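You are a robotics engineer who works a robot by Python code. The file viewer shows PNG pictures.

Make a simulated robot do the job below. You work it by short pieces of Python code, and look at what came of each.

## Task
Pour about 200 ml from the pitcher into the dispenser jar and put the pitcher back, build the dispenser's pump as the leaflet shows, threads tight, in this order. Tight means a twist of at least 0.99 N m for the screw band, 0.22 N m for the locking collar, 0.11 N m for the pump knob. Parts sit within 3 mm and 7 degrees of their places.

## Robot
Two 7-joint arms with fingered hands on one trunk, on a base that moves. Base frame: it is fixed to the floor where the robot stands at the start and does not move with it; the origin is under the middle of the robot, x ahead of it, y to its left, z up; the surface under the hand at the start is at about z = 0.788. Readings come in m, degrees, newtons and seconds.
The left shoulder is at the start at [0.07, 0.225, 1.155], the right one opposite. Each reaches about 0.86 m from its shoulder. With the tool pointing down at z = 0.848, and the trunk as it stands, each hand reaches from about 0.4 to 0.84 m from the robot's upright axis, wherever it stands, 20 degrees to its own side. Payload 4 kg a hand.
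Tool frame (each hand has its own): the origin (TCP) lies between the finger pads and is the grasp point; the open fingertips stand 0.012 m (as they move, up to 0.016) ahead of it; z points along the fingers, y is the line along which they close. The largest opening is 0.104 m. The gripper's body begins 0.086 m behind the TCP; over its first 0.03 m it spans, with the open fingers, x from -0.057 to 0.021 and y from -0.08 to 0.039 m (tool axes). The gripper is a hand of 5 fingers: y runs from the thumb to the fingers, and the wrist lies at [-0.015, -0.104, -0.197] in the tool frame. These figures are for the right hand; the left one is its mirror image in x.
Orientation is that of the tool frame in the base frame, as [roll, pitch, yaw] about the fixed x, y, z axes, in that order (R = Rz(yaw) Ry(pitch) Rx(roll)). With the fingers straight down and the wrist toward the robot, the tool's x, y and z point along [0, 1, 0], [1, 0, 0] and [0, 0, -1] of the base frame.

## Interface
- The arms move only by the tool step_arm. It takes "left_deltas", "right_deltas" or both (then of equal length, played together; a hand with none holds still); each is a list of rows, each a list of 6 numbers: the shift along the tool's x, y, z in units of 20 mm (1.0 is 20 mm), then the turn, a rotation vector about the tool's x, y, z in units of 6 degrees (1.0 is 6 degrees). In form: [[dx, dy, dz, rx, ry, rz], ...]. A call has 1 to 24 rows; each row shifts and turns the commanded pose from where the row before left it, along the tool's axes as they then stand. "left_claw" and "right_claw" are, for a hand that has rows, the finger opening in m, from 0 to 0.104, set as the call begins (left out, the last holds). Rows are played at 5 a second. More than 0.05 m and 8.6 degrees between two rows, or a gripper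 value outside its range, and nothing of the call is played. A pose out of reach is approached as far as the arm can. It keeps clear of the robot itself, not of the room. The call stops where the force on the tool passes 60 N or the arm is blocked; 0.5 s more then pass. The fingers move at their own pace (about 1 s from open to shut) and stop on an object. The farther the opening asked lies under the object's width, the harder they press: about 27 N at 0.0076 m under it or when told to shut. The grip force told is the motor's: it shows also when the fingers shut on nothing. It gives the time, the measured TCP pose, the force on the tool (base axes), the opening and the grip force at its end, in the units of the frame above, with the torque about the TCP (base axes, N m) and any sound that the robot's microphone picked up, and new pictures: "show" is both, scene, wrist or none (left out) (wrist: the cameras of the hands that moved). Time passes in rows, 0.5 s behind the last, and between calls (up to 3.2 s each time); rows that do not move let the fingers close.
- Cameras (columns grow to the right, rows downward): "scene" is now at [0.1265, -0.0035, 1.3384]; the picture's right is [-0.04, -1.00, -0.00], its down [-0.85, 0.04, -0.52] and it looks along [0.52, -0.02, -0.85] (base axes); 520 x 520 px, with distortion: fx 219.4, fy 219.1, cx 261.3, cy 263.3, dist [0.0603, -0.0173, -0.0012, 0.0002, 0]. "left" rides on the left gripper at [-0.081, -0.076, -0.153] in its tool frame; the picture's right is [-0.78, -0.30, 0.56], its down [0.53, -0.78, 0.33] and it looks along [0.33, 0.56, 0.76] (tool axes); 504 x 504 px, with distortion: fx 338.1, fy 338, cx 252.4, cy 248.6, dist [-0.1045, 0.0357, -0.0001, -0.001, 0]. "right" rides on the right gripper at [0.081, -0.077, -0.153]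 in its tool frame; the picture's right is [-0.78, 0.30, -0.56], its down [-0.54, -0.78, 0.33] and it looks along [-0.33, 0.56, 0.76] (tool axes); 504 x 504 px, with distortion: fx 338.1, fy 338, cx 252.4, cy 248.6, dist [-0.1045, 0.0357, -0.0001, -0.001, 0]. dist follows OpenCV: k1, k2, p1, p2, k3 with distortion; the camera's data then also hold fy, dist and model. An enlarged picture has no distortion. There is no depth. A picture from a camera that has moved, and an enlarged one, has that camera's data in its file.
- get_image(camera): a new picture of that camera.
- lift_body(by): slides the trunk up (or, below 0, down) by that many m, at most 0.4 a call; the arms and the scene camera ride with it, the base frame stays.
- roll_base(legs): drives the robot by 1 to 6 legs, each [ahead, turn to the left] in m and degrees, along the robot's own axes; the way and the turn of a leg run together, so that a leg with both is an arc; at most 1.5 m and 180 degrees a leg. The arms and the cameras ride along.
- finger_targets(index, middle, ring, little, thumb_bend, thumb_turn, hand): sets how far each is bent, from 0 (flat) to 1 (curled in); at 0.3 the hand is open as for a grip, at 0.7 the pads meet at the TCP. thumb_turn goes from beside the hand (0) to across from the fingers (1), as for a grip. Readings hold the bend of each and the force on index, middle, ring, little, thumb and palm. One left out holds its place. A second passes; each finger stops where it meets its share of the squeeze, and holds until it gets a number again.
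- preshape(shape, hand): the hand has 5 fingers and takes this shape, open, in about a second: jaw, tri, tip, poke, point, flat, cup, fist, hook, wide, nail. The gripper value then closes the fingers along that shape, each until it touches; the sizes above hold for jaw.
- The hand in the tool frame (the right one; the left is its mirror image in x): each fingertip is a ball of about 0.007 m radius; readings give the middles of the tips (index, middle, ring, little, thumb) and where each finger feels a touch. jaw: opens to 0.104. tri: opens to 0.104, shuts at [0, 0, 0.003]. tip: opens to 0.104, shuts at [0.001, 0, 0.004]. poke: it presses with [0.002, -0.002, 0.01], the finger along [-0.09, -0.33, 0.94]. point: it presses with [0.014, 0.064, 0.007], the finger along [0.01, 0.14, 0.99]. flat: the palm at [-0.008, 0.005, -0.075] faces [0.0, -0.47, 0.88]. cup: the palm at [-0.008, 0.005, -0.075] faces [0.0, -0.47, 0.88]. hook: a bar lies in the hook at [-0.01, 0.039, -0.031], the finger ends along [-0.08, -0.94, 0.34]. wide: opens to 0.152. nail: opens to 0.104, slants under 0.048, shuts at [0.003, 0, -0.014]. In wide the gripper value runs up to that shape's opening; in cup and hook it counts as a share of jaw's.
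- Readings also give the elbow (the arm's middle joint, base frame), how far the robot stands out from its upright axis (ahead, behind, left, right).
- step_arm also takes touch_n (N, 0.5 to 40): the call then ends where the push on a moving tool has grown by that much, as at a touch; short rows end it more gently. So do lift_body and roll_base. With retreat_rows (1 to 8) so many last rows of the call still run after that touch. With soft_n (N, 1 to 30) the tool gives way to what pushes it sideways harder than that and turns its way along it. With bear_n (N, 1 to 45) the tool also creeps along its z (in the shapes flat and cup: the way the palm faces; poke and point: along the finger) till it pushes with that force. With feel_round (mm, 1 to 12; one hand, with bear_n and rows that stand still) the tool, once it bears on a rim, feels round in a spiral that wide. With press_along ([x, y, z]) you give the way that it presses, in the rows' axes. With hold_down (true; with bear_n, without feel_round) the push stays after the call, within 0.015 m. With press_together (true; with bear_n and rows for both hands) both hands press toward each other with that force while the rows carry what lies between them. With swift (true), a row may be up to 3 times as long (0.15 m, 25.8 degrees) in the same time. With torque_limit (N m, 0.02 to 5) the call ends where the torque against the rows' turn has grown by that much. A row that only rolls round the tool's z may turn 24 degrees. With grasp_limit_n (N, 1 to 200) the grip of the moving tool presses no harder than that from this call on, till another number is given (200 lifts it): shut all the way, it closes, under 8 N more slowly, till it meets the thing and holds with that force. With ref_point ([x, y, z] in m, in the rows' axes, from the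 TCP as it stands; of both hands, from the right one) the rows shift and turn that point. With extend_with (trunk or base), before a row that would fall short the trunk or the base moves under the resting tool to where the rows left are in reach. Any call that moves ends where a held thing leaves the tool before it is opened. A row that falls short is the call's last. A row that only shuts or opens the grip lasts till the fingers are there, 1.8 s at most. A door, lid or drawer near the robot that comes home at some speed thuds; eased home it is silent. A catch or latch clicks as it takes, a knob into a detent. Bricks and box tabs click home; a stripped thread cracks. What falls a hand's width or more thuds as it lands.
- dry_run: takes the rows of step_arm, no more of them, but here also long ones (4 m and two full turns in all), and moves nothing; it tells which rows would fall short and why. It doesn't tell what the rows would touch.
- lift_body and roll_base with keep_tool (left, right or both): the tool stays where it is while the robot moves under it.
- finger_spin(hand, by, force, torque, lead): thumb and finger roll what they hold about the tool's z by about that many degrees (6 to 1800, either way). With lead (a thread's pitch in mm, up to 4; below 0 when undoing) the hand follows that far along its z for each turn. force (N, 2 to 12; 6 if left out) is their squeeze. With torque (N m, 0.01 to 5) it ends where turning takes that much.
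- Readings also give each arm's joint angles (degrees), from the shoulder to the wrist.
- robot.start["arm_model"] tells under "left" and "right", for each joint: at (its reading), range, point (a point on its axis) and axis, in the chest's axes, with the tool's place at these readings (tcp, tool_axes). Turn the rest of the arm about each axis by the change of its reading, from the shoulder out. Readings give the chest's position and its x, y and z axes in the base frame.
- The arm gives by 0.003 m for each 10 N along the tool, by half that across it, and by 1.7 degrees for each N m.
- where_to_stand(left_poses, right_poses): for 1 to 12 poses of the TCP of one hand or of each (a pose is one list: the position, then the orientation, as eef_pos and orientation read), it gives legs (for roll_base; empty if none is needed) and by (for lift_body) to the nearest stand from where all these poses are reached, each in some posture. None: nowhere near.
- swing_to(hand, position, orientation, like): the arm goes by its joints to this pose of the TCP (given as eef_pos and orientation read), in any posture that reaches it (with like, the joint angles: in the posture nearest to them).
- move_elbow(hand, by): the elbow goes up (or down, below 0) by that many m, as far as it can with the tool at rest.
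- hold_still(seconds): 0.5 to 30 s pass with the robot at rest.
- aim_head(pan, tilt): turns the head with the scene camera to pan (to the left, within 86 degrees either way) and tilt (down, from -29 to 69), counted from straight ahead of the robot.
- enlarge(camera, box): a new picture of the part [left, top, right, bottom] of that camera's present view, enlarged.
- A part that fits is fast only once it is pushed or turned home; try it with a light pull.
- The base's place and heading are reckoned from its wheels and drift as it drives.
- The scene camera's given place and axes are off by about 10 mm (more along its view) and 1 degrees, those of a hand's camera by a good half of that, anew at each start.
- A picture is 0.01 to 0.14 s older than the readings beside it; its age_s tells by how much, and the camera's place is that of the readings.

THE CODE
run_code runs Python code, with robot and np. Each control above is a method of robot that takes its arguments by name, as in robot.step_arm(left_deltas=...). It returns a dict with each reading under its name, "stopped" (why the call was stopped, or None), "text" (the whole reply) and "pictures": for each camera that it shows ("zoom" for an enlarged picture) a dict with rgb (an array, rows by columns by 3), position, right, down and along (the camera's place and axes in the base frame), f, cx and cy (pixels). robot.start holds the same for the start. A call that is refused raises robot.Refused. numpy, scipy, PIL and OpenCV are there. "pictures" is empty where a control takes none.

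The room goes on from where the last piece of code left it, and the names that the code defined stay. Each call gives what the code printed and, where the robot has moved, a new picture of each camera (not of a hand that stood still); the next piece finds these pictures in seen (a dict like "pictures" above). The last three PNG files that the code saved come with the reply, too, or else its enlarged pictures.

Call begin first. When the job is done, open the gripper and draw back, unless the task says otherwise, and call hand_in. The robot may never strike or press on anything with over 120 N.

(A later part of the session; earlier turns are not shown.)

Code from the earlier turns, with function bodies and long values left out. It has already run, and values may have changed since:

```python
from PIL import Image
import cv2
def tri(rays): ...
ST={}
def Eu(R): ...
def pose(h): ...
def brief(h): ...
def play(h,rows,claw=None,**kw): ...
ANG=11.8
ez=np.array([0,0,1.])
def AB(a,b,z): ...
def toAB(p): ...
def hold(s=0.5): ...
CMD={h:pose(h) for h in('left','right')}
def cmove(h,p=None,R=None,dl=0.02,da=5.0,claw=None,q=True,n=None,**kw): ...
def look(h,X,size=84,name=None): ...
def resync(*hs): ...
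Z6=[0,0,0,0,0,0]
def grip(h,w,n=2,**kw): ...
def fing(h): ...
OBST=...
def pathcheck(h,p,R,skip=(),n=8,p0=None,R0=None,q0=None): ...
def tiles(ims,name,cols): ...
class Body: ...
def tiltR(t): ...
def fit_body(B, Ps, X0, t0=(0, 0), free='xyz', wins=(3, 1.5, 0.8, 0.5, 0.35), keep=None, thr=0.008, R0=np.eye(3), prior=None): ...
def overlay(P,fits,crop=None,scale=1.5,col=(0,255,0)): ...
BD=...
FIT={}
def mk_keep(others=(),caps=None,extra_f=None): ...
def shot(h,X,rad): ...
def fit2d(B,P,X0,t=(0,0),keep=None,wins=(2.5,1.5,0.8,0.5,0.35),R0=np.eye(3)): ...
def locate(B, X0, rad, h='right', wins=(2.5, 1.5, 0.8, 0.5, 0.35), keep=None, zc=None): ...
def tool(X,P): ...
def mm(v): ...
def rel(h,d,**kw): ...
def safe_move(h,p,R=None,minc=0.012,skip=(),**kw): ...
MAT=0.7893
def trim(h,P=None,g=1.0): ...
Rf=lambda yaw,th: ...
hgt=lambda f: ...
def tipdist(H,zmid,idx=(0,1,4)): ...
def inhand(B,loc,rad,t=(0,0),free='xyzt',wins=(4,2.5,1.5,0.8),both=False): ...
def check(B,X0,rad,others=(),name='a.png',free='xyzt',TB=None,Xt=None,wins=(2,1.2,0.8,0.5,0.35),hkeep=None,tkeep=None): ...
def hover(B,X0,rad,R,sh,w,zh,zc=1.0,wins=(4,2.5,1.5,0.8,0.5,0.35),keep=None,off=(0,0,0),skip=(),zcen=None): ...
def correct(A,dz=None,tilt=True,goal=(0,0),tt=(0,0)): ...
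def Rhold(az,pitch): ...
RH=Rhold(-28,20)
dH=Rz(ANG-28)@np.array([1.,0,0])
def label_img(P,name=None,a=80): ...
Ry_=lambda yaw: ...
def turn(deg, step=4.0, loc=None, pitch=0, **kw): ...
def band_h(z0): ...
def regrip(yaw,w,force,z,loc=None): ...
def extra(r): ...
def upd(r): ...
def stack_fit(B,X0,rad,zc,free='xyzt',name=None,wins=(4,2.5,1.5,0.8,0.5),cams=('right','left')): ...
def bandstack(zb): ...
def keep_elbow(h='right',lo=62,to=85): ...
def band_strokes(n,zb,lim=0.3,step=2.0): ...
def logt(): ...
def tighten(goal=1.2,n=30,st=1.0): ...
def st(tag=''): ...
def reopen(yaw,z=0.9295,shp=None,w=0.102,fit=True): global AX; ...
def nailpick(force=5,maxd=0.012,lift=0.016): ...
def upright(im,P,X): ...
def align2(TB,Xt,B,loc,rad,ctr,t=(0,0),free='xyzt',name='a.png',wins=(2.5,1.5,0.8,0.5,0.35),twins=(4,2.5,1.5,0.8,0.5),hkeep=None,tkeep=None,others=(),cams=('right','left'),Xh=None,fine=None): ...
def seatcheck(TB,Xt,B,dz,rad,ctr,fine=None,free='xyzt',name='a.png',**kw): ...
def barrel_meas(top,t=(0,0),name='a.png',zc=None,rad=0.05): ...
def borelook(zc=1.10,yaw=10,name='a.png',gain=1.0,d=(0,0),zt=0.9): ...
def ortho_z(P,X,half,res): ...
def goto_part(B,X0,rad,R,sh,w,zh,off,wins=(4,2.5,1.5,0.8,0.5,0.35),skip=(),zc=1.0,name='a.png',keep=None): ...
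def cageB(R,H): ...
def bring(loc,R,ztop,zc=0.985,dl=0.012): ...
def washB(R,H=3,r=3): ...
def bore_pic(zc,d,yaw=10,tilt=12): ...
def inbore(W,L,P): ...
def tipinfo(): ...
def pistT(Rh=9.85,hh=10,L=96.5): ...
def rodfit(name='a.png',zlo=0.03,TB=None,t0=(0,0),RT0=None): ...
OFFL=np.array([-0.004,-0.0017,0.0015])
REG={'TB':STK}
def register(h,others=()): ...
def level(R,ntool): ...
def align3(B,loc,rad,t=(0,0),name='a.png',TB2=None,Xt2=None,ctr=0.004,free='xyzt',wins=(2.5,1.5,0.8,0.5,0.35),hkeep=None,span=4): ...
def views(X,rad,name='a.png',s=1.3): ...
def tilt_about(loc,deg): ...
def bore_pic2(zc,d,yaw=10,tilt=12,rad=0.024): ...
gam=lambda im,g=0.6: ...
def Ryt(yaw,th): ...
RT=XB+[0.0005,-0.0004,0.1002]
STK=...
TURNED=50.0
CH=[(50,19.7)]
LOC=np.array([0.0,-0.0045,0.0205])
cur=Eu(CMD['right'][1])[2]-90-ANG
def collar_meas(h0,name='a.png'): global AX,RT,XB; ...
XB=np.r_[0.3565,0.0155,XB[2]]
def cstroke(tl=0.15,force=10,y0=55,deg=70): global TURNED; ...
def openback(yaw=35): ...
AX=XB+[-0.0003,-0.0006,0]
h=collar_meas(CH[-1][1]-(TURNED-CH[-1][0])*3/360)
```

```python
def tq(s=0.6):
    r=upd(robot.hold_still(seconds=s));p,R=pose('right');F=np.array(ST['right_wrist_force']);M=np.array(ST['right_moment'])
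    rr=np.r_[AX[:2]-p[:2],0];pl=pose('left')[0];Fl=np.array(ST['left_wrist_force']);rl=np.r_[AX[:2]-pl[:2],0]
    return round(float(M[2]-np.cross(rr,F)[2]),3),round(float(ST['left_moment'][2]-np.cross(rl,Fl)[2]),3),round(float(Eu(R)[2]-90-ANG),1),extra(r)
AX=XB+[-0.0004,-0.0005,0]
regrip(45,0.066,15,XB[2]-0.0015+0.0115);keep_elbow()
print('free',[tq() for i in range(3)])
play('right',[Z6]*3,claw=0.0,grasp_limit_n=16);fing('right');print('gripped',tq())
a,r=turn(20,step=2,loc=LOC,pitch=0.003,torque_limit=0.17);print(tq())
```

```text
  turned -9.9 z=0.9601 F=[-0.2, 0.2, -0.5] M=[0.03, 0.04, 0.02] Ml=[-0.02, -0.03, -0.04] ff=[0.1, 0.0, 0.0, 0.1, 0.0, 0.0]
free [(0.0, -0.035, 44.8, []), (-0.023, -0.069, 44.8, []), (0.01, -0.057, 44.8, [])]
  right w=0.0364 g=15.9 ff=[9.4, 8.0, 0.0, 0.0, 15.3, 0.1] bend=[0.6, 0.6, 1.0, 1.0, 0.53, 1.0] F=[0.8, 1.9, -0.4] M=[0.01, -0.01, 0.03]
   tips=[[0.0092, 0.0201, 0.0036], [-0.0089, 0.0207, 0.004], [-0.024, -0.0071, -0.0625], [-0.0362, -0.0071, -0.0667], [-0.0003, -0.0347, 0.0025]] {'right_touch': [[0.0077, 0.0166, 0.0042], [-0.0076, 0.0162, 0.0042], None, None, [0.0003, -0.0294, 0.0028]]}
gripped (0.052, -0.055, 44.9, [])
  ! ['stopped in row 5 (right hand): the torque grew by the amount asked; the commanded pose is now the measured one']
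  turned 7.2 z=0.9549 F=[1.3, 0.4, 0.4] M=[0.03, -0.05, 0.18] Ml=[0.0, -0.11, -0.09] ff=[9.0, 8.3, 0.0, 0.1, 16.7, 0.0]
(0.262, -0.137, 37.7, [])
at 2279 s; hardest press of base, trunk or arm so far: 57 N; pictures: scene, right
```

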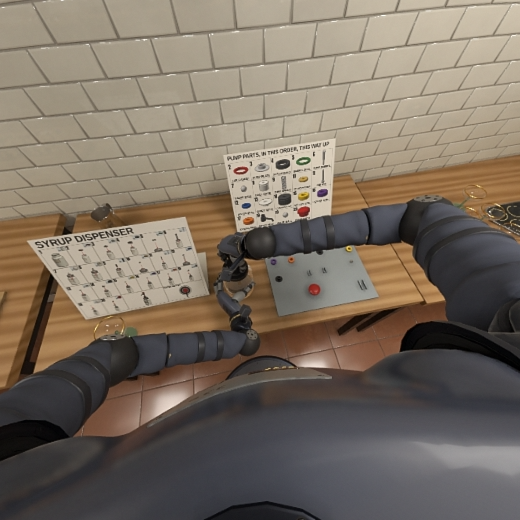

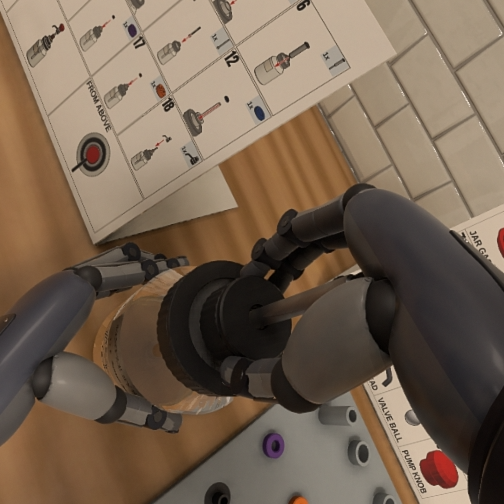

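```python
def tqm(n=5):
    L=[tq(0.5) for i in range(n)];m=np.mean([l[0] for l in L]);print('   T=%.3f'%m,[l[0] for l in L],'left %.3f'%np.mean([l[1] for l in L]),'yaw',L[-1][2],[l[3] for l in L if l[3]],ST['right_finger forces']);return m
m=tqm()
for i in range(12):
    if m>0.295: break
    a,r=turn(1.5,step=1.5,loc=LOC,pitch=0.003)
    m=tqm(4)
    if any('heard' in e for e in extra(r)): break
fing('right')
```

```text
T=0.200 [0.203, 0.211, 0.214, 0.199, 0.175] left -0.082 yaw 37.7 [] [8.9, 8.1, 0.0, 0.0, 16.5, 0.0]
  turned 1.5 z=0.9549 F=[2.1, -0.3, 1.0] M=[-0.04, 0.0, 0.25] Ml=[-0.03, -0.03, -0.1] ff=[9.3, 8.1, 0.0, 0.0, 16.0, 0.0]
   T=0.225 [0.213, 0.234, 0.23, 0.223] left -0.093 yaw 36.2 [] [8.8, 7.8, 0.0, 0.0, 15.7, 0.0]
  turned 1.3 z=0.9552 F=[1.3, 0.3, 1.1] M=[-0.02, 0.02, 0.23] Ml=[0.0, -0.08, -0.1] ff=[8.8, 8.0, 0.0, 0.1, 15.6, 0.0]
   T=0.245 [0.228, 0.267, 0.259, 0.226] left -0.112 yaw 34.7 [] [9.0, 7.3, 0.0, 0.1, 16.7, 0.1]
  turned 1.4 z=0.9553 F=[-1.4, -0.5, -0.5] M=[0.03, -0.02, 0.25] Ml=[-0.01, -0.07, -0.13] ff=[8.7, 7.5, 0.0, 0.0, 15.7, 0.0]
   T=0.281 [0.31, 0.301, 0.253, 0.261] left -0.115 yaw 33.3 [] [8.9, 7.7, 0.1, 0.1, 15.7, 0.0]
  turned 1.6 z=0.9553 F=[0.2, 0.4, 0.0] M=[0.04, -0.02, 0.25] Ml=[-0.03, -0.06, -0.08] ff=[8.9, 7.8, 0.0, 0.1, 15.4, 0.0]
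   T=0.252 [0.238, 0.253, 0.278, 0.24] left -0.107 yaw 31.8 [] [8.7, 7.8, 0.1, 0.1, 15.5, 0.0]
  turned 1.5 z=0.9552 F=[0.7, -0.6, 0.9] M=[0.0, -0.03, 0.28] Ml=[-0.02, -0.04, -0.11] ff=[8.7, 8.2, 0.0, 0.0, 15.2, 0.0]
   T=0.270 [0.239, 0.287, 0.292, 0.261] left -0.124 yaw 30.2 [] [8.8, 7.8, 0.0, 0.1, 15.4, 0.0]
  turned 1.2 z=0.9554 F=[-0.5, 0.0, -0.1] M=[0.01, 0.02, 0.29] Ml=[0.0, -0.06, -0.14] ff=[9.4, 7.5, 0.1, 0.0, 14.7, 0.0]
   T=0.304 [0.281, 0.334, 0.29, 0.311] left -0.151 yaw 29.0 [] [9.5, 7.8, 0.1, 0.0, 14.7, 0.0]
  right w=0.0342 g=16.0 ff=[9.5, 7.8, 0.1, 0.0, 14.7, 0.0] bend=[0.6, 0.59, 1.0, 1.0, 0.55, 1.0] F=[0.2, 0.4, 0.0] M=[0.02, 0.0, 0.31]
   tips=[[0.0074, 0.0201, 0.004], [-0.0088, 0.0197, 0.0038], [-0.0248, -0.0052, -0.066], [-0.0365, -0.0056, -0.07], [-0.0011, -0.0344, 0.0031]] {'right_touch': [[0.0067, 0.0155, 0.0041], [-0.0077, 0.0165, 0.0029], None, None, [-0.0009, -0.0307, 0.0033]]}
at 2297 s; hardest press of base, trunk or arm so far: 57 N; pictures: scene, right
```

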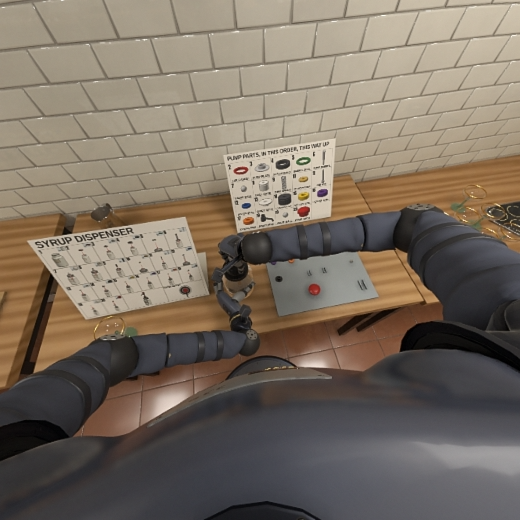

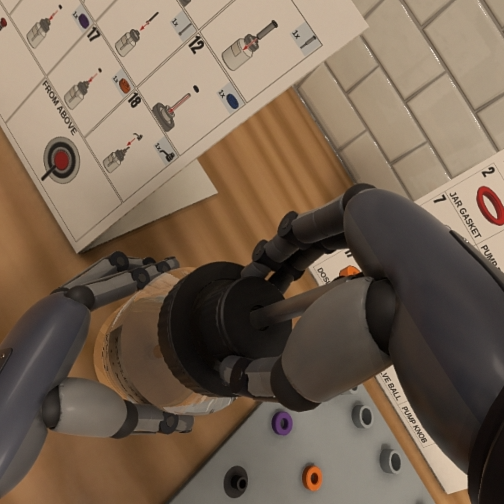

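```python
m=tqm(8)
if m<0.3:
    turn(1.5,step=1.5,loc=LOC,pitch=0.003);m=tqm(8)
print(ST.get('heard'))
play('right',[Z6]*3,claw=0.066);print('free',tqm(4));resync('right')
h=collar_meas(11.4);CH.append((TURNED,h))
p,R=CMD['right']
cmove('right',np.r_[p[:2],1.065],R,dl=0.006,touch_n=5);brief('right');print(extra(ST) if False else '')
```

```text
T=0.283 [0.276, 0.291, 0.281, 0.298, 0.313, 0.262, 0.265, 0.278] left -0.160 yaw 28.9 [] [9.4, 7.9, 0.0, 0.1, 15.4, 0.0]
  turned 1.5 z=0.9569 F=[0.9, -1.3, -1.0] M=[-0.03, 0.0, 0.34] Ml=[-0.08, -0.06, -0.16] ff=[9.4, 7.6, 0.0, 0.0, 15.4, 0.0]
   T=0.325 [0.32, 0.312, 0.33, 0.332, 0.32, 0.365, 0.325, 0.293] left -0.239 yaw 27.4 [] [9.8, 7.9, 0.0, 0.0, 15.1, 0.1]
thud
   T=0.013 [0.004, 0.006, 0.031, 0.013] left -0.213 yaw 27.0 [] [0.0, 0.0, 0.1, 0.0, 0.1, 0.0]
free 0.0135
axis [0.36   0.0146 0.9265] L-R [-1.76 -2.47 -0.45] collar-axis [-0.34 -0.74 11.36] res [0.06 0.06] [(0.7, 0.1), (0.74, 0.08)]
right: t=2314.3 p=[0.3645 0.0188 1.0649] o=[178.3, -0.1, 128.6] F=[-0.9, 0.1, -1.1] M=[0.03, -0.02, 0.0] w=0.0652 g=0.1 ff=[0.1, 0.1, 0.0, 0.0, 0.0, 0.0] q=[64.7, 28.4, -84.9, 118.1, 32.7, -75.7, 64.4] el=[0.3216, -0.3703, 1.2454]
at 2314 s; hardest press of base, trunk or arm so far: 57 N; pictures: scene, right, a.png
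```

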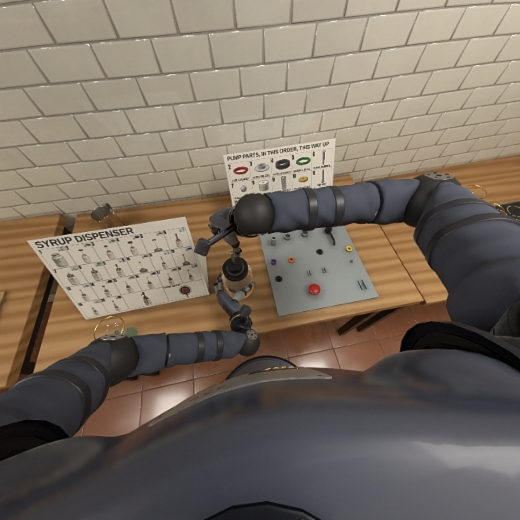

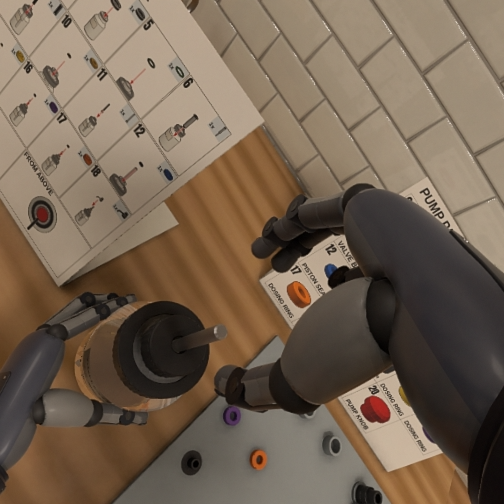

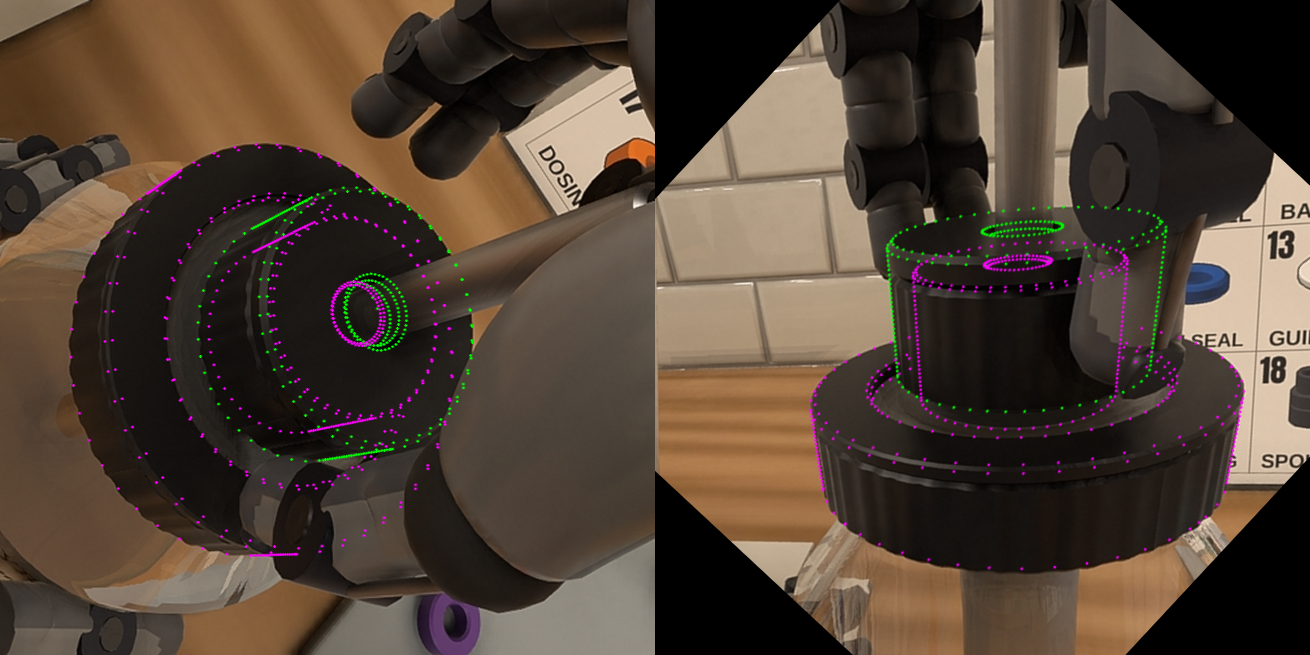

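```python
ST.pop('heard',None)
grip('left',0.13,6);hold();resync('left')
pl=CMD['left'][0]
cmove('left',np.r_[(pl-0.05*dH)[:2],pl[2]],RH,dl=0.005,da=2)
cmove('left',np.r_[XB[:2]+OFFL[:2],0.917]-0.05*dH,RH,dl=0.008,da=2);brief('left')
STK2=Body([(5.5,0),(30,-10),(40.5,-10),(41,-9.3),(41,8),(40,9),(29.7,9),(29,8.3),(29,6),(19,6),(19,11.4),(24,11.4),(24,34.7),(23,35.7),(7,35.7),(6,34.7),(6,32)])
REG['TB']=STK2
hold();G=[register(h) for h in('right','left')];print([(g['X'],round(g['err'],2),round(g['frac'],2)) for g in G])
JAR=G[1]['X'].copy()
P=look('left',np.r_[JAR[:2],0.855],230);label_img(P,'b.png')
Ps=[shot(h,XB+[0,0,0.02],0.06) for h in('right','left')]
tiles([overlay(P_,[dict(B=STK2,X=g['X'],R=np.eye(3))],scale=1.2) for P_,g in zip(Ps,G)],'a.png',2)
```

```text
  left w=0.1302 g=0.0 ff=[0.1, 0.0, 0.1, 0.0, 0.0, 0.0] bend=[0.23, 0.23, 0.22, 0.16, 0.0, 1.0] F=[1.3, 0.8, -0.3] M=[0.01, 0.0, -0.01]
   tips=[[-0.0061, 0.0713, -0.0047], [0.0108, 0.0713, -0.0035], [0.0279, 0.0722, -0.0066], [0.0425, 0.067, -0.0261], [-0.0001, -0.0723, -0.0058]] {}
left: t=2321.9 p=[0.3069 0.027  0.9181] o=[179.5, 70.3, 163.0] F=[-0.3, -0.3, 0.2] M=[0.01, -0.04, 0.03] w=0.1302 g=0.1 ff=[0.1, 0.1, 0.0, 0.0, 0.0, 0.0] q=[30.3, 18.1, -107.4, 94.7, -43.1, -102.1, -167.7] el=[0.0689, 0.266, 1.0909]
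[(array([0.3585, 0.0148, 0.9304]), 0.16, 0.81), (array([0.3584, 0.0128, 0.9259]), 0.16, 0.8)]
at 2322 s; hardest press of base, trunk or arm so far: 57 N; pictures: scene, left, b.png, a.png
```

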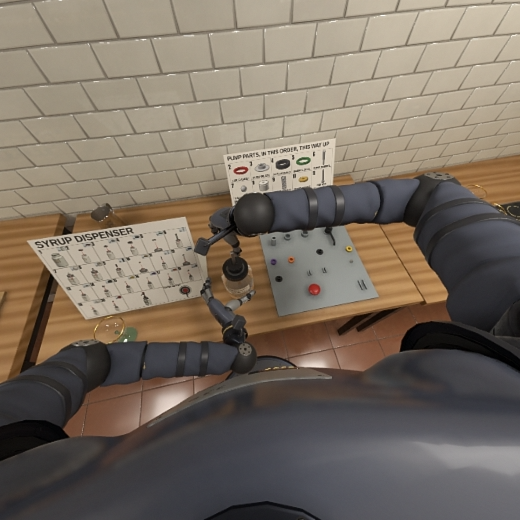

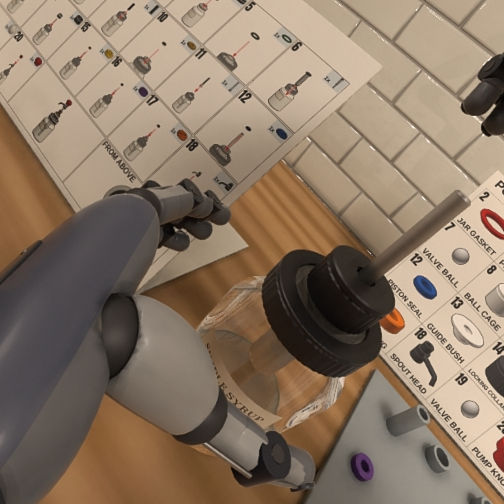

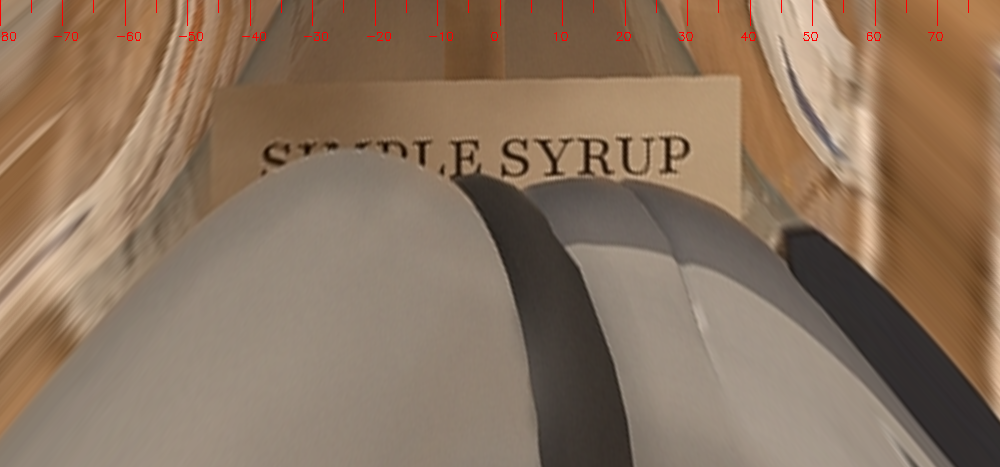

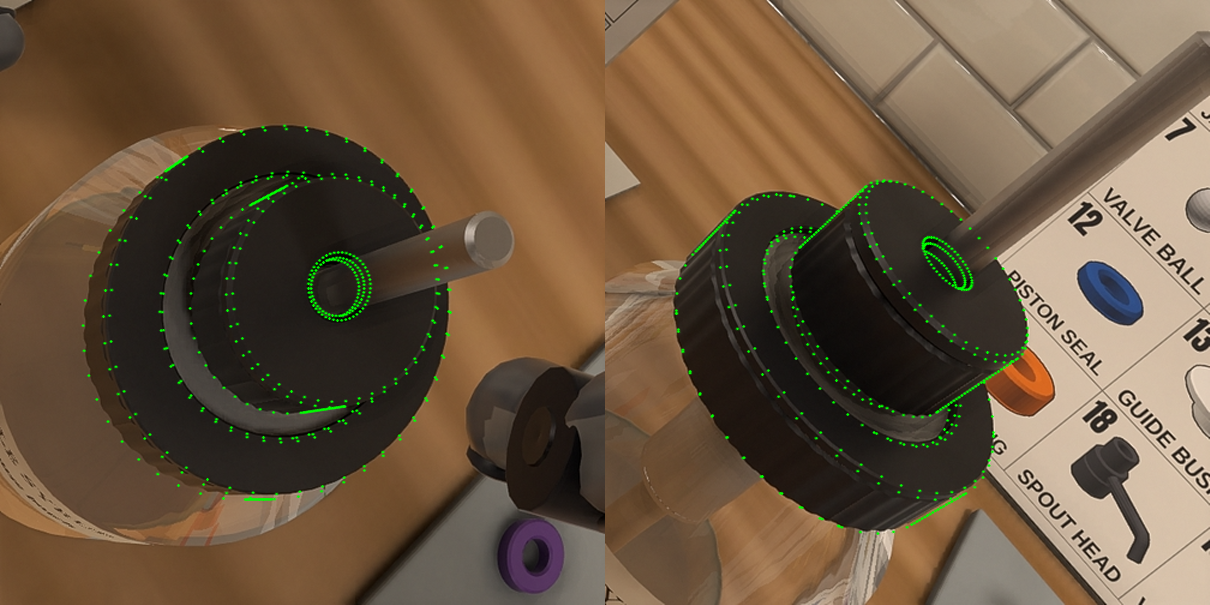

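```python
print({k:(BD[k].p*1000).round(1).tolist() for k in('yellow','purple','orange','ball2','spout','knob')})
print({k:FIT[k]['X'] for k in FIT})
r=robot.enlarge(camera='left',box=[0,0,260,260]);Image.fromarray(np.asarray(r['pictures']['zoom']['rgb']).astype(np.uint8)).rotate(45,resample=Image.BICUBIC,expand=True).resize((1100,1100),Image.BICUBIC).save('a.png')
r=robot.enlarge(camera='right',box=[0,60,240,300]);Image.fromarray(np.asarray(r['pictures']['zoom']['rgb']).astype(np.uint8)).rotate(55,resample=Image.BICUBIC,expand=True).resize((1100,1100),Image.BICUBIC).save('b.png')
```

```text
{'yellow': [[6.6, 0.0], [11.0, 0.0], [12.0, 1.0], [12.0, 7.0], [11.0, 8.0], [6.6, 8.0], [5.6, 7.0], [5.6, 1.0]], 'purple': [[6.6, 0.0], [11.0, 0.0], [12.0, 1.0], [12.0, 7.0], [11.0, 8.0], [6.6, 8.0], [5.6, 7.0], [5.6, 1.0]], 'orange': [[6.6, 0.0], [11.0, 0.0], [12.0, 1.0], [12.0, 7.0], [11.0, 8.0], [6.6, 8.0], [5.6, 7.0], [5.6, 1.0]], 'ball2': [[0.0, 0.0], [6.0, 6.0], [0.0, 12.0]], 'spout': [[0.0, 8.0], [13.0, 8.0], [13.0, 28.0], [10.0, 28.0], [10.0, 42.0], [7.0, 42.0], [6.5, 41.0], [6.5, 30.0], [0.0, 30.0]], 'knob': [[0.0, 0.0], [15.0, 0.0], [15.0, 10.0], [21.0, 12.0], [21.0, 22.0], [15.0, 25.0], [8.0, 26.6], [0.0, 27.0]]}
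{'yellow': array([ 0.5137, -0.421 ,  0.7879]), 'purple': array([ 0.4596, -0.1153,  0.7895]), 'orange': array([ 0.467 , -0.1853,  0.789 ]), 'blue': array([ 0.5828, -0.3028,  0.7888]), 'green': array([ 0.533 , -0.1765,  0.7886]), 'cage': array([ 0.4842, -0.3527,  0.7887]), 'ball2': array([ 0.4547, -0.4186,  0.7892]), 'bush': array([ 0.4076, -0.4325,  0.7884]), 'gasket': array([ 0.3199, -0.3426,  0.7897]), 'plate': array([ 0.4824, -0.2596,  0.7904]), 'band': array([ 0.3861, -0.163 ,  0.7913]), 'collar': array([ 0.2978, -0.1928,  0.7886]), 'knob': array([ 0.3354, -0.2584,  0.7888]), 'barrel': array([ 0.5465, -0.1179,  0.791 ]), 'piston': array([ 0.5929, -0.2522,  0.7739]), 'spout': array([ 0.6053, -0.3496,  0.7859])}
at 2322 s; hardest press of base, trunk or arm so far: 57 N; pictures: a.png, b.png
```

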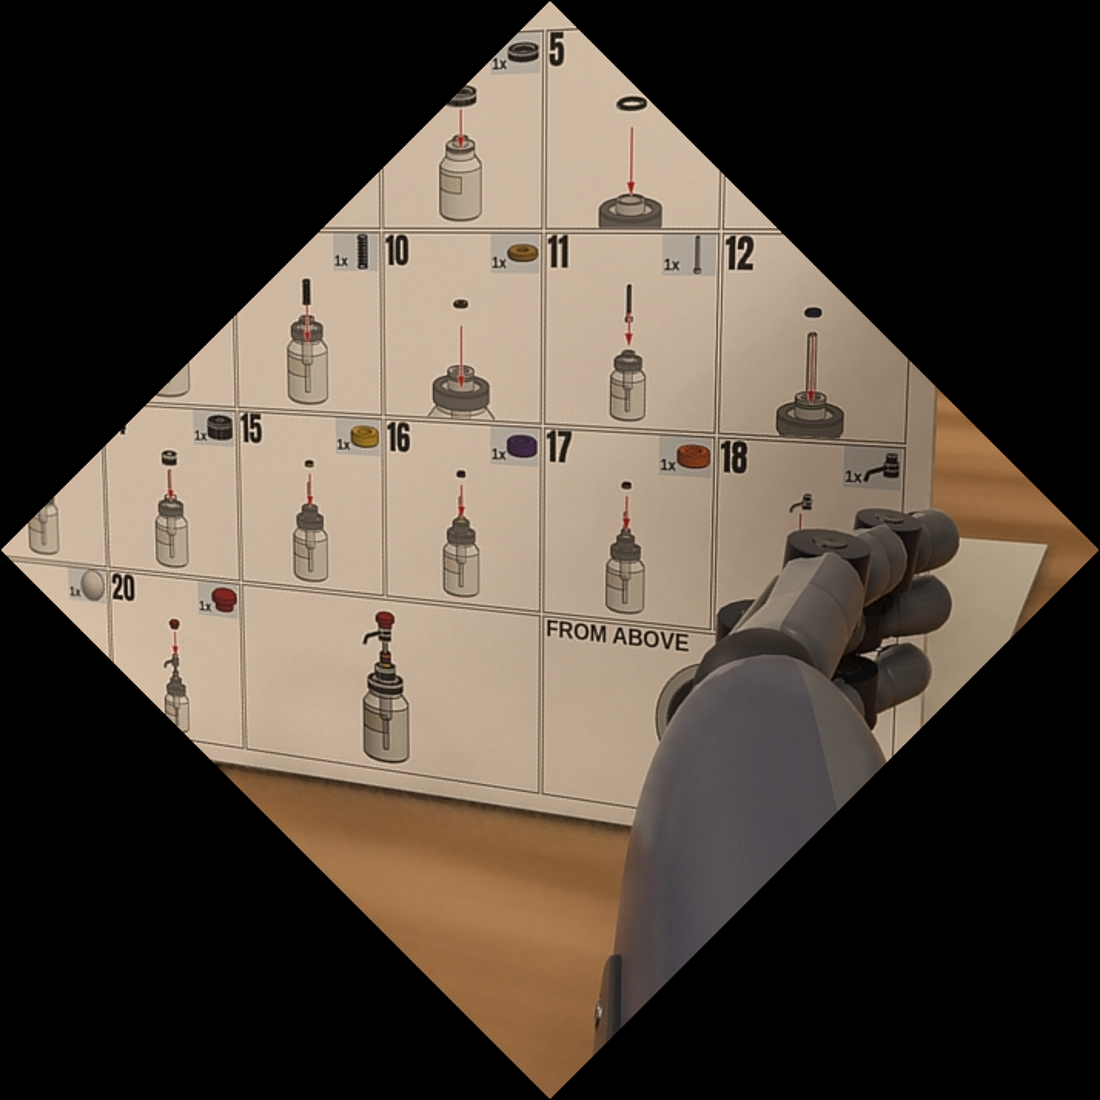

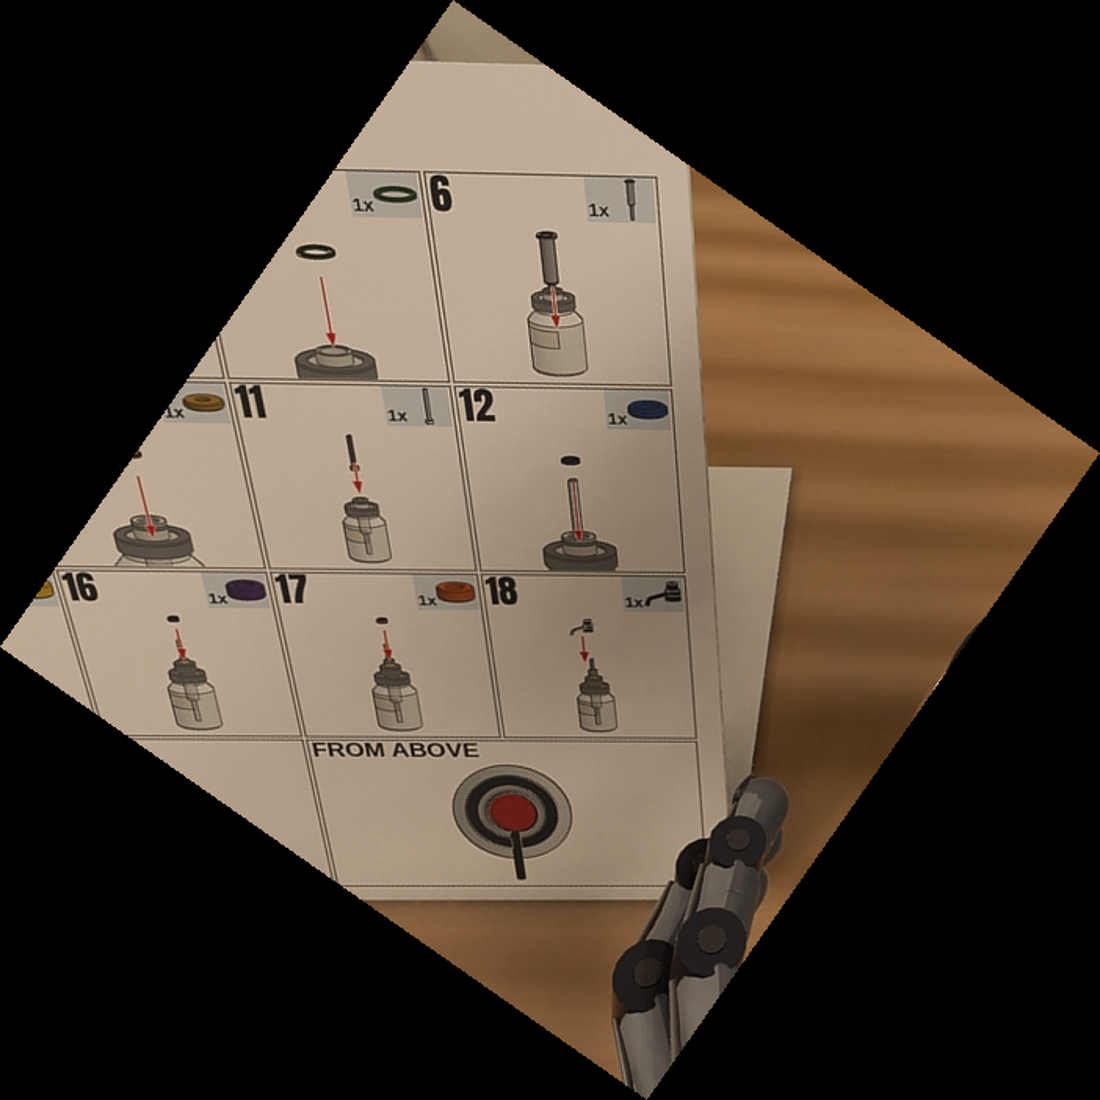

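```python
OBST['jar']=(*toAB(XB)[:2],0.052,0.94);OBST['rod']=(*toAB(XB)[:2],0.006,1.028);OBST['top']=(*toAB(XB)[:2],0.025,0.963)
for k in('spring','piston'): pass
print(RT,XB)
print(pathcheck('right',AB(0.42,-0.25,1.065),Ry_(0)))
print(pathcheck('right',AB(0.4167,-0.5172,0.95),Ry_(0),p0=AB(0.42,-0.25,1.065),R0=Ry_(0)))
```

```text
[0.3603 0.0141 1.0267] [0.36   0.0146 0.9265]
((np.float64(0.056), 'rod'), np.float64(0.0), array([ 58.,  51., -73., 119.,  34., -76.,  68.]))
((np.float64(0.118), 'spout'), np.float64(0.0), array([ 52.,  75., -84.,  92.,  49., -26.,  42.]))
at 2322 s; hardest press of base, trunk or arm so far: 57 N; pictures: none, as the robot has not moved
```

```python
resync('right')
safe_move('right',AB(0.42,-0.25,1.05),Ry_(10),dl=0.015);keep_elbow()
NOFF=(0.0025,-0.001,0)
X0=np.r_[FIT['yellow']['X'][:2],MAT]
F=goto_part(BD['yellow'],X0,0.03,Ry_(10),'nail',0.037,0.825,NOFF,zc=0.96)
fing('right');print(mm(tool(F['X'],F['P'])))
```

```text
located [ 0.4164 -0.5167  0.7893] shift [-0.37  0.36  0.  ] err 0.04 frac 0.95 q [48.2, 60.1, -96.0, 66.1, 93.3, -5.3, -7.8]
  right w=0.0373 g=0.0 ff=[0.0, 0.1, 0.0, 0.0, 0.1, 0.0] bend=[0.67, 0.93, 0.95, 0.96, 0.45, 1.0] F=[0.4, 0.2, 0.2] M=[-0.05, 0.01, -0.01]
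   tips=[[0.0021, 0.0248, -0.0139], [-0.0087, -0.0042, -0.0474], [-0.0251, -0.0063, -0.0555], [-0.0355, -0.0081, -0.0619], [0.0021, -0.0268, -0.0153]] {}
[ 5.28 -0.75 36.32]
at 2335 s; hardest press of base, trunk or arm so far: 57 N; pictures: scene, right, a.png
```

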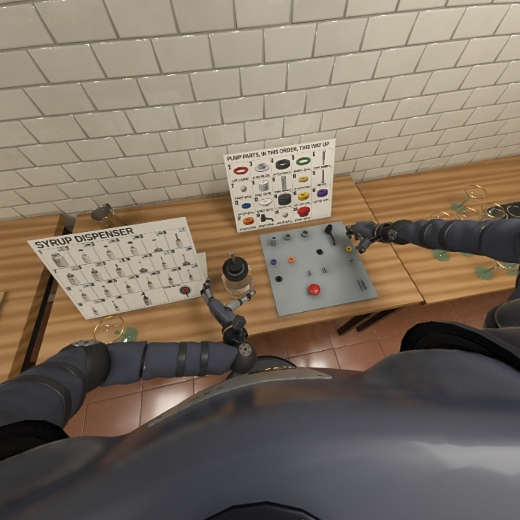

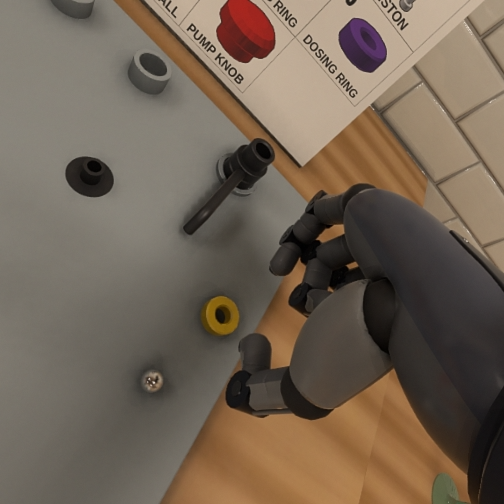

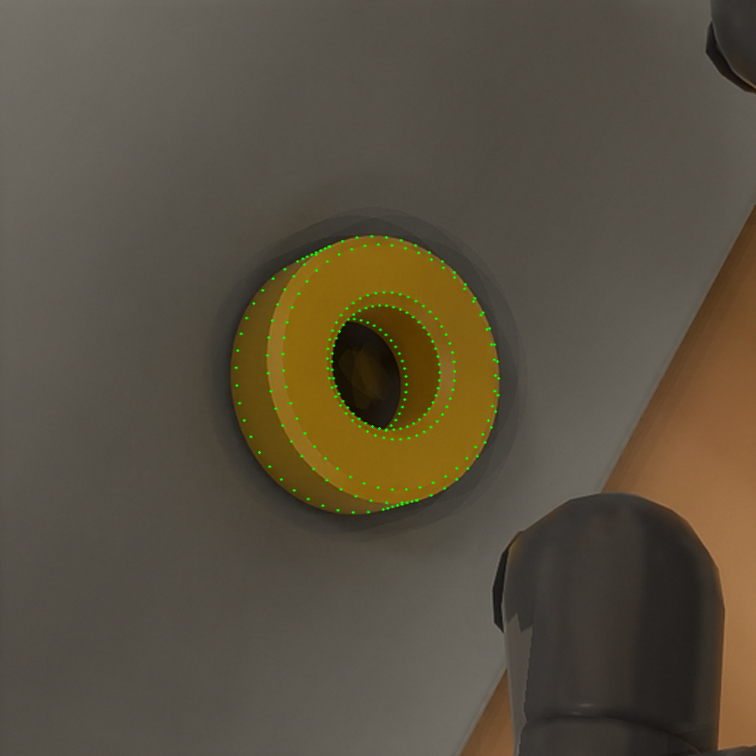

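```python
def ringpick(k,F,yaw,th=5,force=4):
    R=Ryt(yaw,th);loc=np.array([0.0025,-0.001,-0.0075]);X=F['X']
    cmove('right',X+[0,0,0.020]-R@loc,R,dl=0.005,da=2);hold()
    F2=locate(BD[k],X,0.03);trim('right',F2['P'],0.6)
    P=F2['P'];o=P['tp']+P['tR']@loc;d=F2['X']-o;print('  off',mm(d),F2['err'],F2['frac'])
    rel('right',[d[0],d[1],-0.014],dl=0.004);hold()
    F3=locate(BD[k],F2['X'],0.03);P=F3['P'];o=P['tp']+P['tR']@loc;d=F3['X']-o;print('  off',mm(d),F3['err'],F3['frac'])
    if np.linalg.norm(d[:2])>0.0004 and np.linalg.norm(d[:2])<0.004: rel('right',[d[0],d[1],0],dl=0.002)
    nailpick(force=force,lift=0.016)
    H=inhand(BD[k],loc,0.025);Image.fromarray(overlay(H['P'],[H])).save('a.png');return H
print(pathcheck('right',F['X']+[0,0,-0.007],Ryt(22,5)))
H=ringpick('yellow',F,22)
```

```text
((np.float64(-0.01), 'table'), np.float64(0.0), array([ 31.,  47., -60.,  42., 126., -31., -70.]))
  off [  0.17   0.65 -21.13] 0.05696800255058233 0.9426229508196722
  off [-0.46  0.11 -6.37] 0.03122996349464531 0.9453551912568307
   ['stopped in row 9 (right hand): the force on the tool changed by as much as was asked; the commanded pose now l']
  down: hit=True z=0.7809 F=[0.1, 0.1, 1.0] ff=[0.0, 0.1, 0.1, 0.1, 0.1, 0.1]
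[ 0.515  -0.421   0.7805] [0.6, -0.1, 3.9]
  right w=0.0374 g=0.0 ff=[2.9, 0.0, 0.0, 0.0, 1.1, 0.1] bend=[0.68, 0.93, 0.95, 0.96, 0.45, 1.0] F=[0.6, -0.1, 3.9] M=[-0.01, -0.03, 0.02]
   tips=[[0.0021, 0.0248, -0.0139], [-0.0087, -0.0042, -0.0474], [-0.0251, -0.0063, -0.0555], [-0.0355, -0.0081, -0.0619], [0.0024, -0.0275, -0.0144]] {'right_touch': [[0.0047, 0.0206, -0.0062], None, None, None, [-0.0028, -0.0294, -0.0087]]}
[ 0.515  -0.4221  0.7807]
  right w=0.0198 g=4.4 ff=[6.3, 0.0, 0.0, 0.0, 5.1, 0.1] bend=[0.73, 0.96, 0.98, 0.98, 0.5, 1.0] F=[-1.4, -0.5, 2.7] M=[0.02, 0.01, -0.02]
   tips=[[0.003, 0.0158, -0.0139], [-0.0086, -0.0038, -0.0518], [-0.0251, -0.0063, -0.0589], [-0.0355, -0.0078, -0.0648], [0.0017, -0.0193, -0.0153]] {'right_touch': [[0.0042, 0.0112, -0.0123], None, None, None, [0.0011, -0.0139, -0.0154]]}
  right w=0.0193 g=3.7 ff=[4.0, 0.0, 0.0, 0.0, 4.1, 0.0] bend=[0.73, 0.99, 1.0, 1.0, 0.5, 1.0] F=[0.5, 0.1, 0.0] M=[0.03, -0.02, -0.03]
   tips=[[0.003, 0.0158, -0.0139], [-0.0091, -0.0034, -0.0553], [-0.0254, -0.0054, -0.062], [-0.036, -0.0066, -0.0684], [0.0019, -0.0184, -0.0149]] {'right_touch': [[0.0043, 0.0112, -0.0143], None, None, None, [0.0021, -0.0116, -0.015]]}
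  in hand [ 3.3  -0.96 -8.7 ] tilt [-0.4  1.6] err 0.028 frac 0.90
at 2345 s; hardest press of base, trunk or arm so far: 57 N; pictures: scene, right, a.png
```

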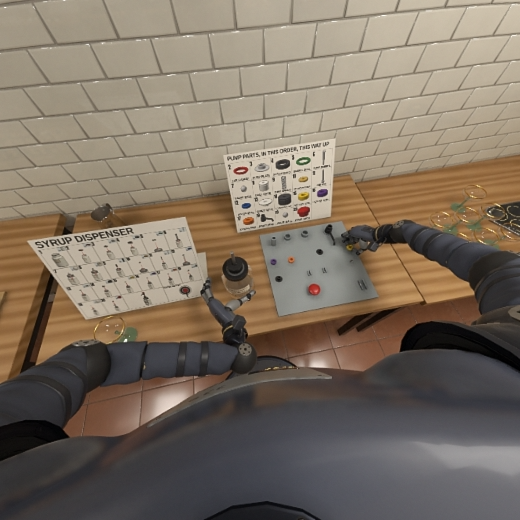

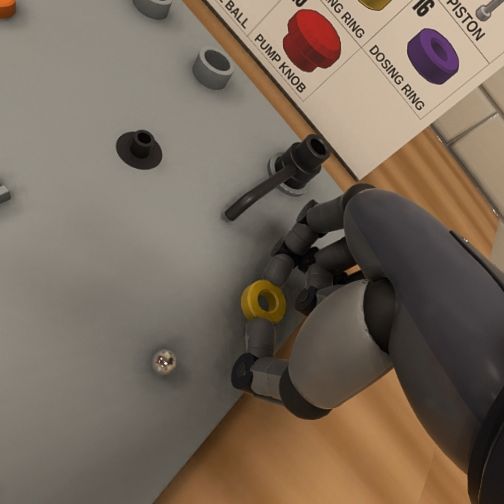

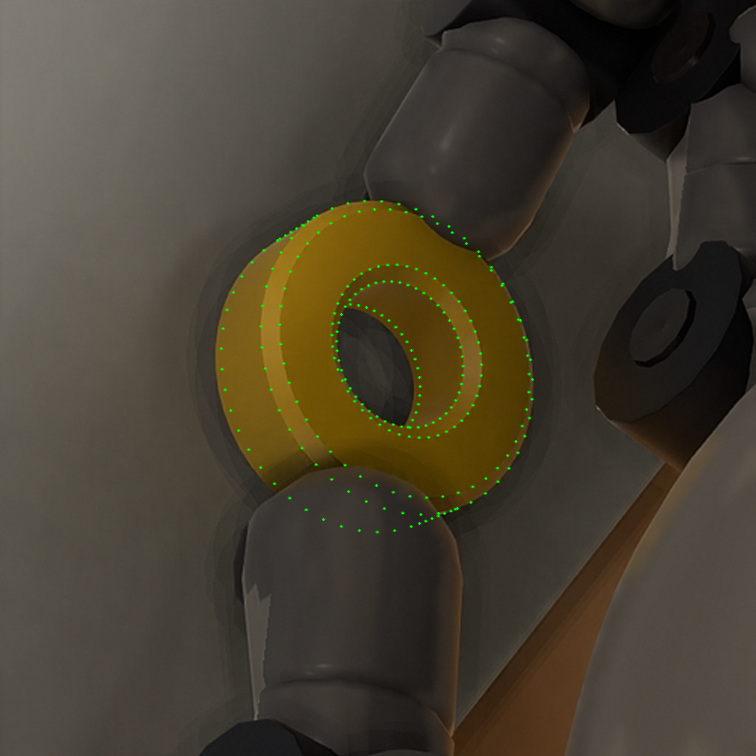

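```python
def carry_ring(k,H,side=(0.016,-0.003)):
    loc=H['loc'].copy();ub=H['P']['tR'].T@(tiltR(H['t'])@ez);R=level(Ryt(35,5),ub)
    p=CMD['right'][0];safe_move('right',np.r_[p[:2],0.93],minc=-1,dl=0.012)
    safe_move('right',AB(0.42,-0.2,1.04),R,dl=0.015,da=3,minc=-1);keep_elbow()
    pt=RT+[side[0],side[1],0.008]-R@loc
    safe_move('right',np.r_[pt[:2],1.04],R,minc=-1,dl=0.012);keep_elbow()
    cmove('right',pt,R,dl=0.004);fing('right')
    return align3(BD[k],loc,0.035,ctr=0.004,span=3)
A=carry_ring('yellow',H)
```

```text
right w=0.0185 g=3.4 ff=[4.0, 0.0, 0.1, 0.1, 4.1, 0.0] bend=[0.73, 0.99, 1.0, 1.0, 0.5, 1.0] F=[0.2, -0.1, -1.1] M=[-0.02, -0.06, 0.02]
   tips=[[0.003, 0.0158, -0.0139], [-0.0091, -0.0034, -0.0553], [-0.0254, -0.0054, -0.062], [-0.036, -0.0066, -0.0684], [0.002, -0.0191, -0.015]] {'right_touch': [[0.0033, 0.0109, -0.0128], None, None, None, [0.0012, -0.0129, -0.0154]]}
  search [(0.47, 0.0), (0.46, -1.0), (0.37, -3.0), (0.36, -2.0)]
  stack [0.3596 0.0144 0.9285] L-R [-1.22 -1.62 -2.55] [(0.18, 0.83), (0.15, 0.79), (0.1, 0.89), (0.05, 0.53)] top [ -0.06  -0.46 100.5 ] res [0.1 0.1] 
  held-top mm [16.74 -4.43  7.54] tilt [1.8 0.9] res [0.04 0.04] err 0.06 frac 0.81 loc [ 3.3  -1.44 -8.45]
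at 2358 s; hardest press of base, trunk or arm so far: 57 N; pictures: scene, right, a.png
```

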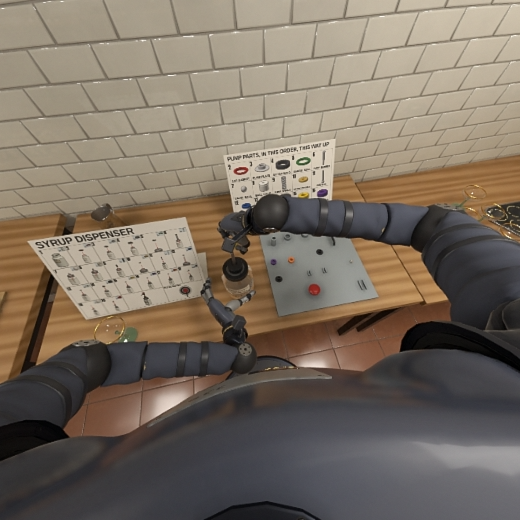

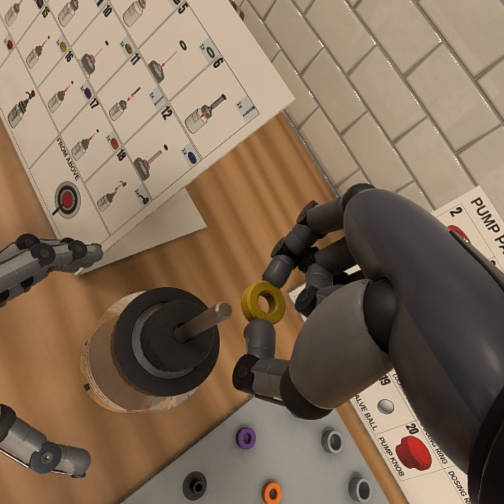

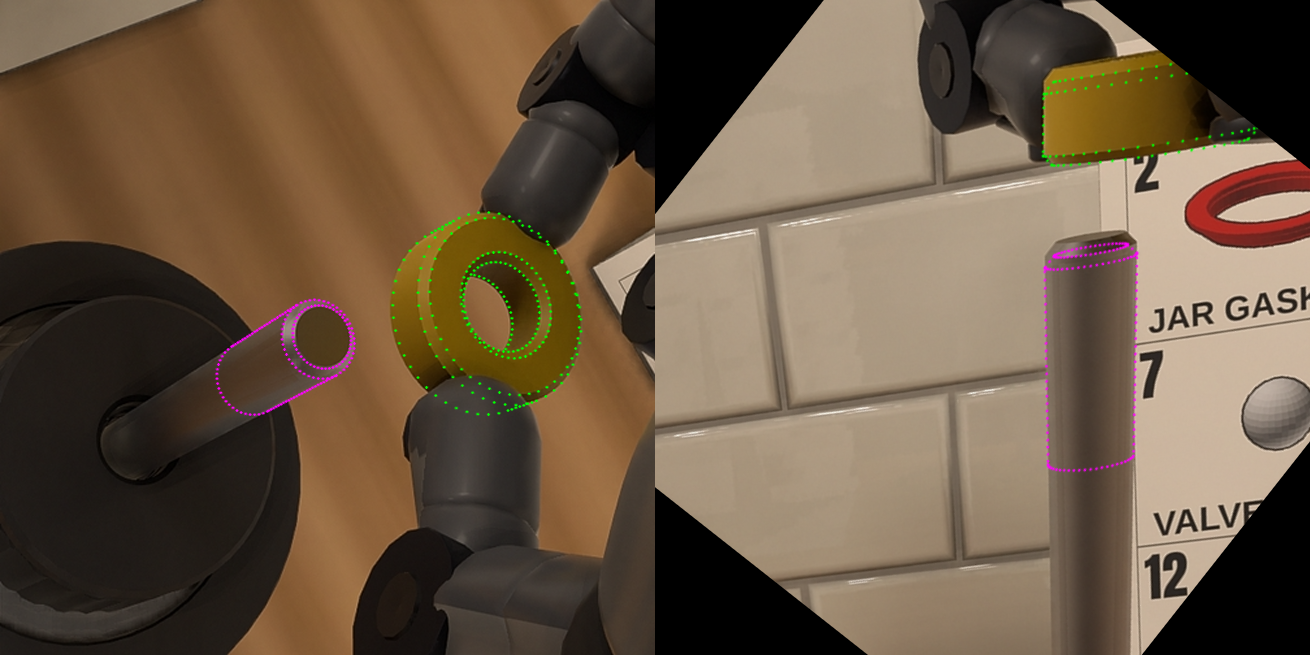

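```python
correct(A,dz=0.003);hold()
def ringview(k,A,X,name='a.png'):
    Ps=[shot(h,X,0.025) for h in('right','left')]
    Xh=Ps[0]['tp']+Ps[0]['tR']@A['loc'];g=fit2d(BD[k],Ps[0],Xh,wins=(1.5,0.8,0.5,0.35),keep=mk_keep());print('  ring-rod',mm(g['X']-A['T']['X']),'loc',mm(tool(g['X'],Ps[0])))
    tiles([overlay(Ps[0],[dict(B=BD[k],X=g['X'],R=np.eye(3)),A['T']],scale=1.2),upright(cv2.resize(np.asarray(Ps[1]['rgb']),None,fx=1.2,fy=1.2),Ps[1],X)],name,2)
ringview('yellow',A,RT+[0,0,0.003])
```

```text
ring-rod [ 0.12 -0.76  2.02] loc [ 3.36 -1.44 -8.41]
at 2360 s; hardest press of base, trunk or arm so far: 57 N; pictures: scene, right, a.png
```

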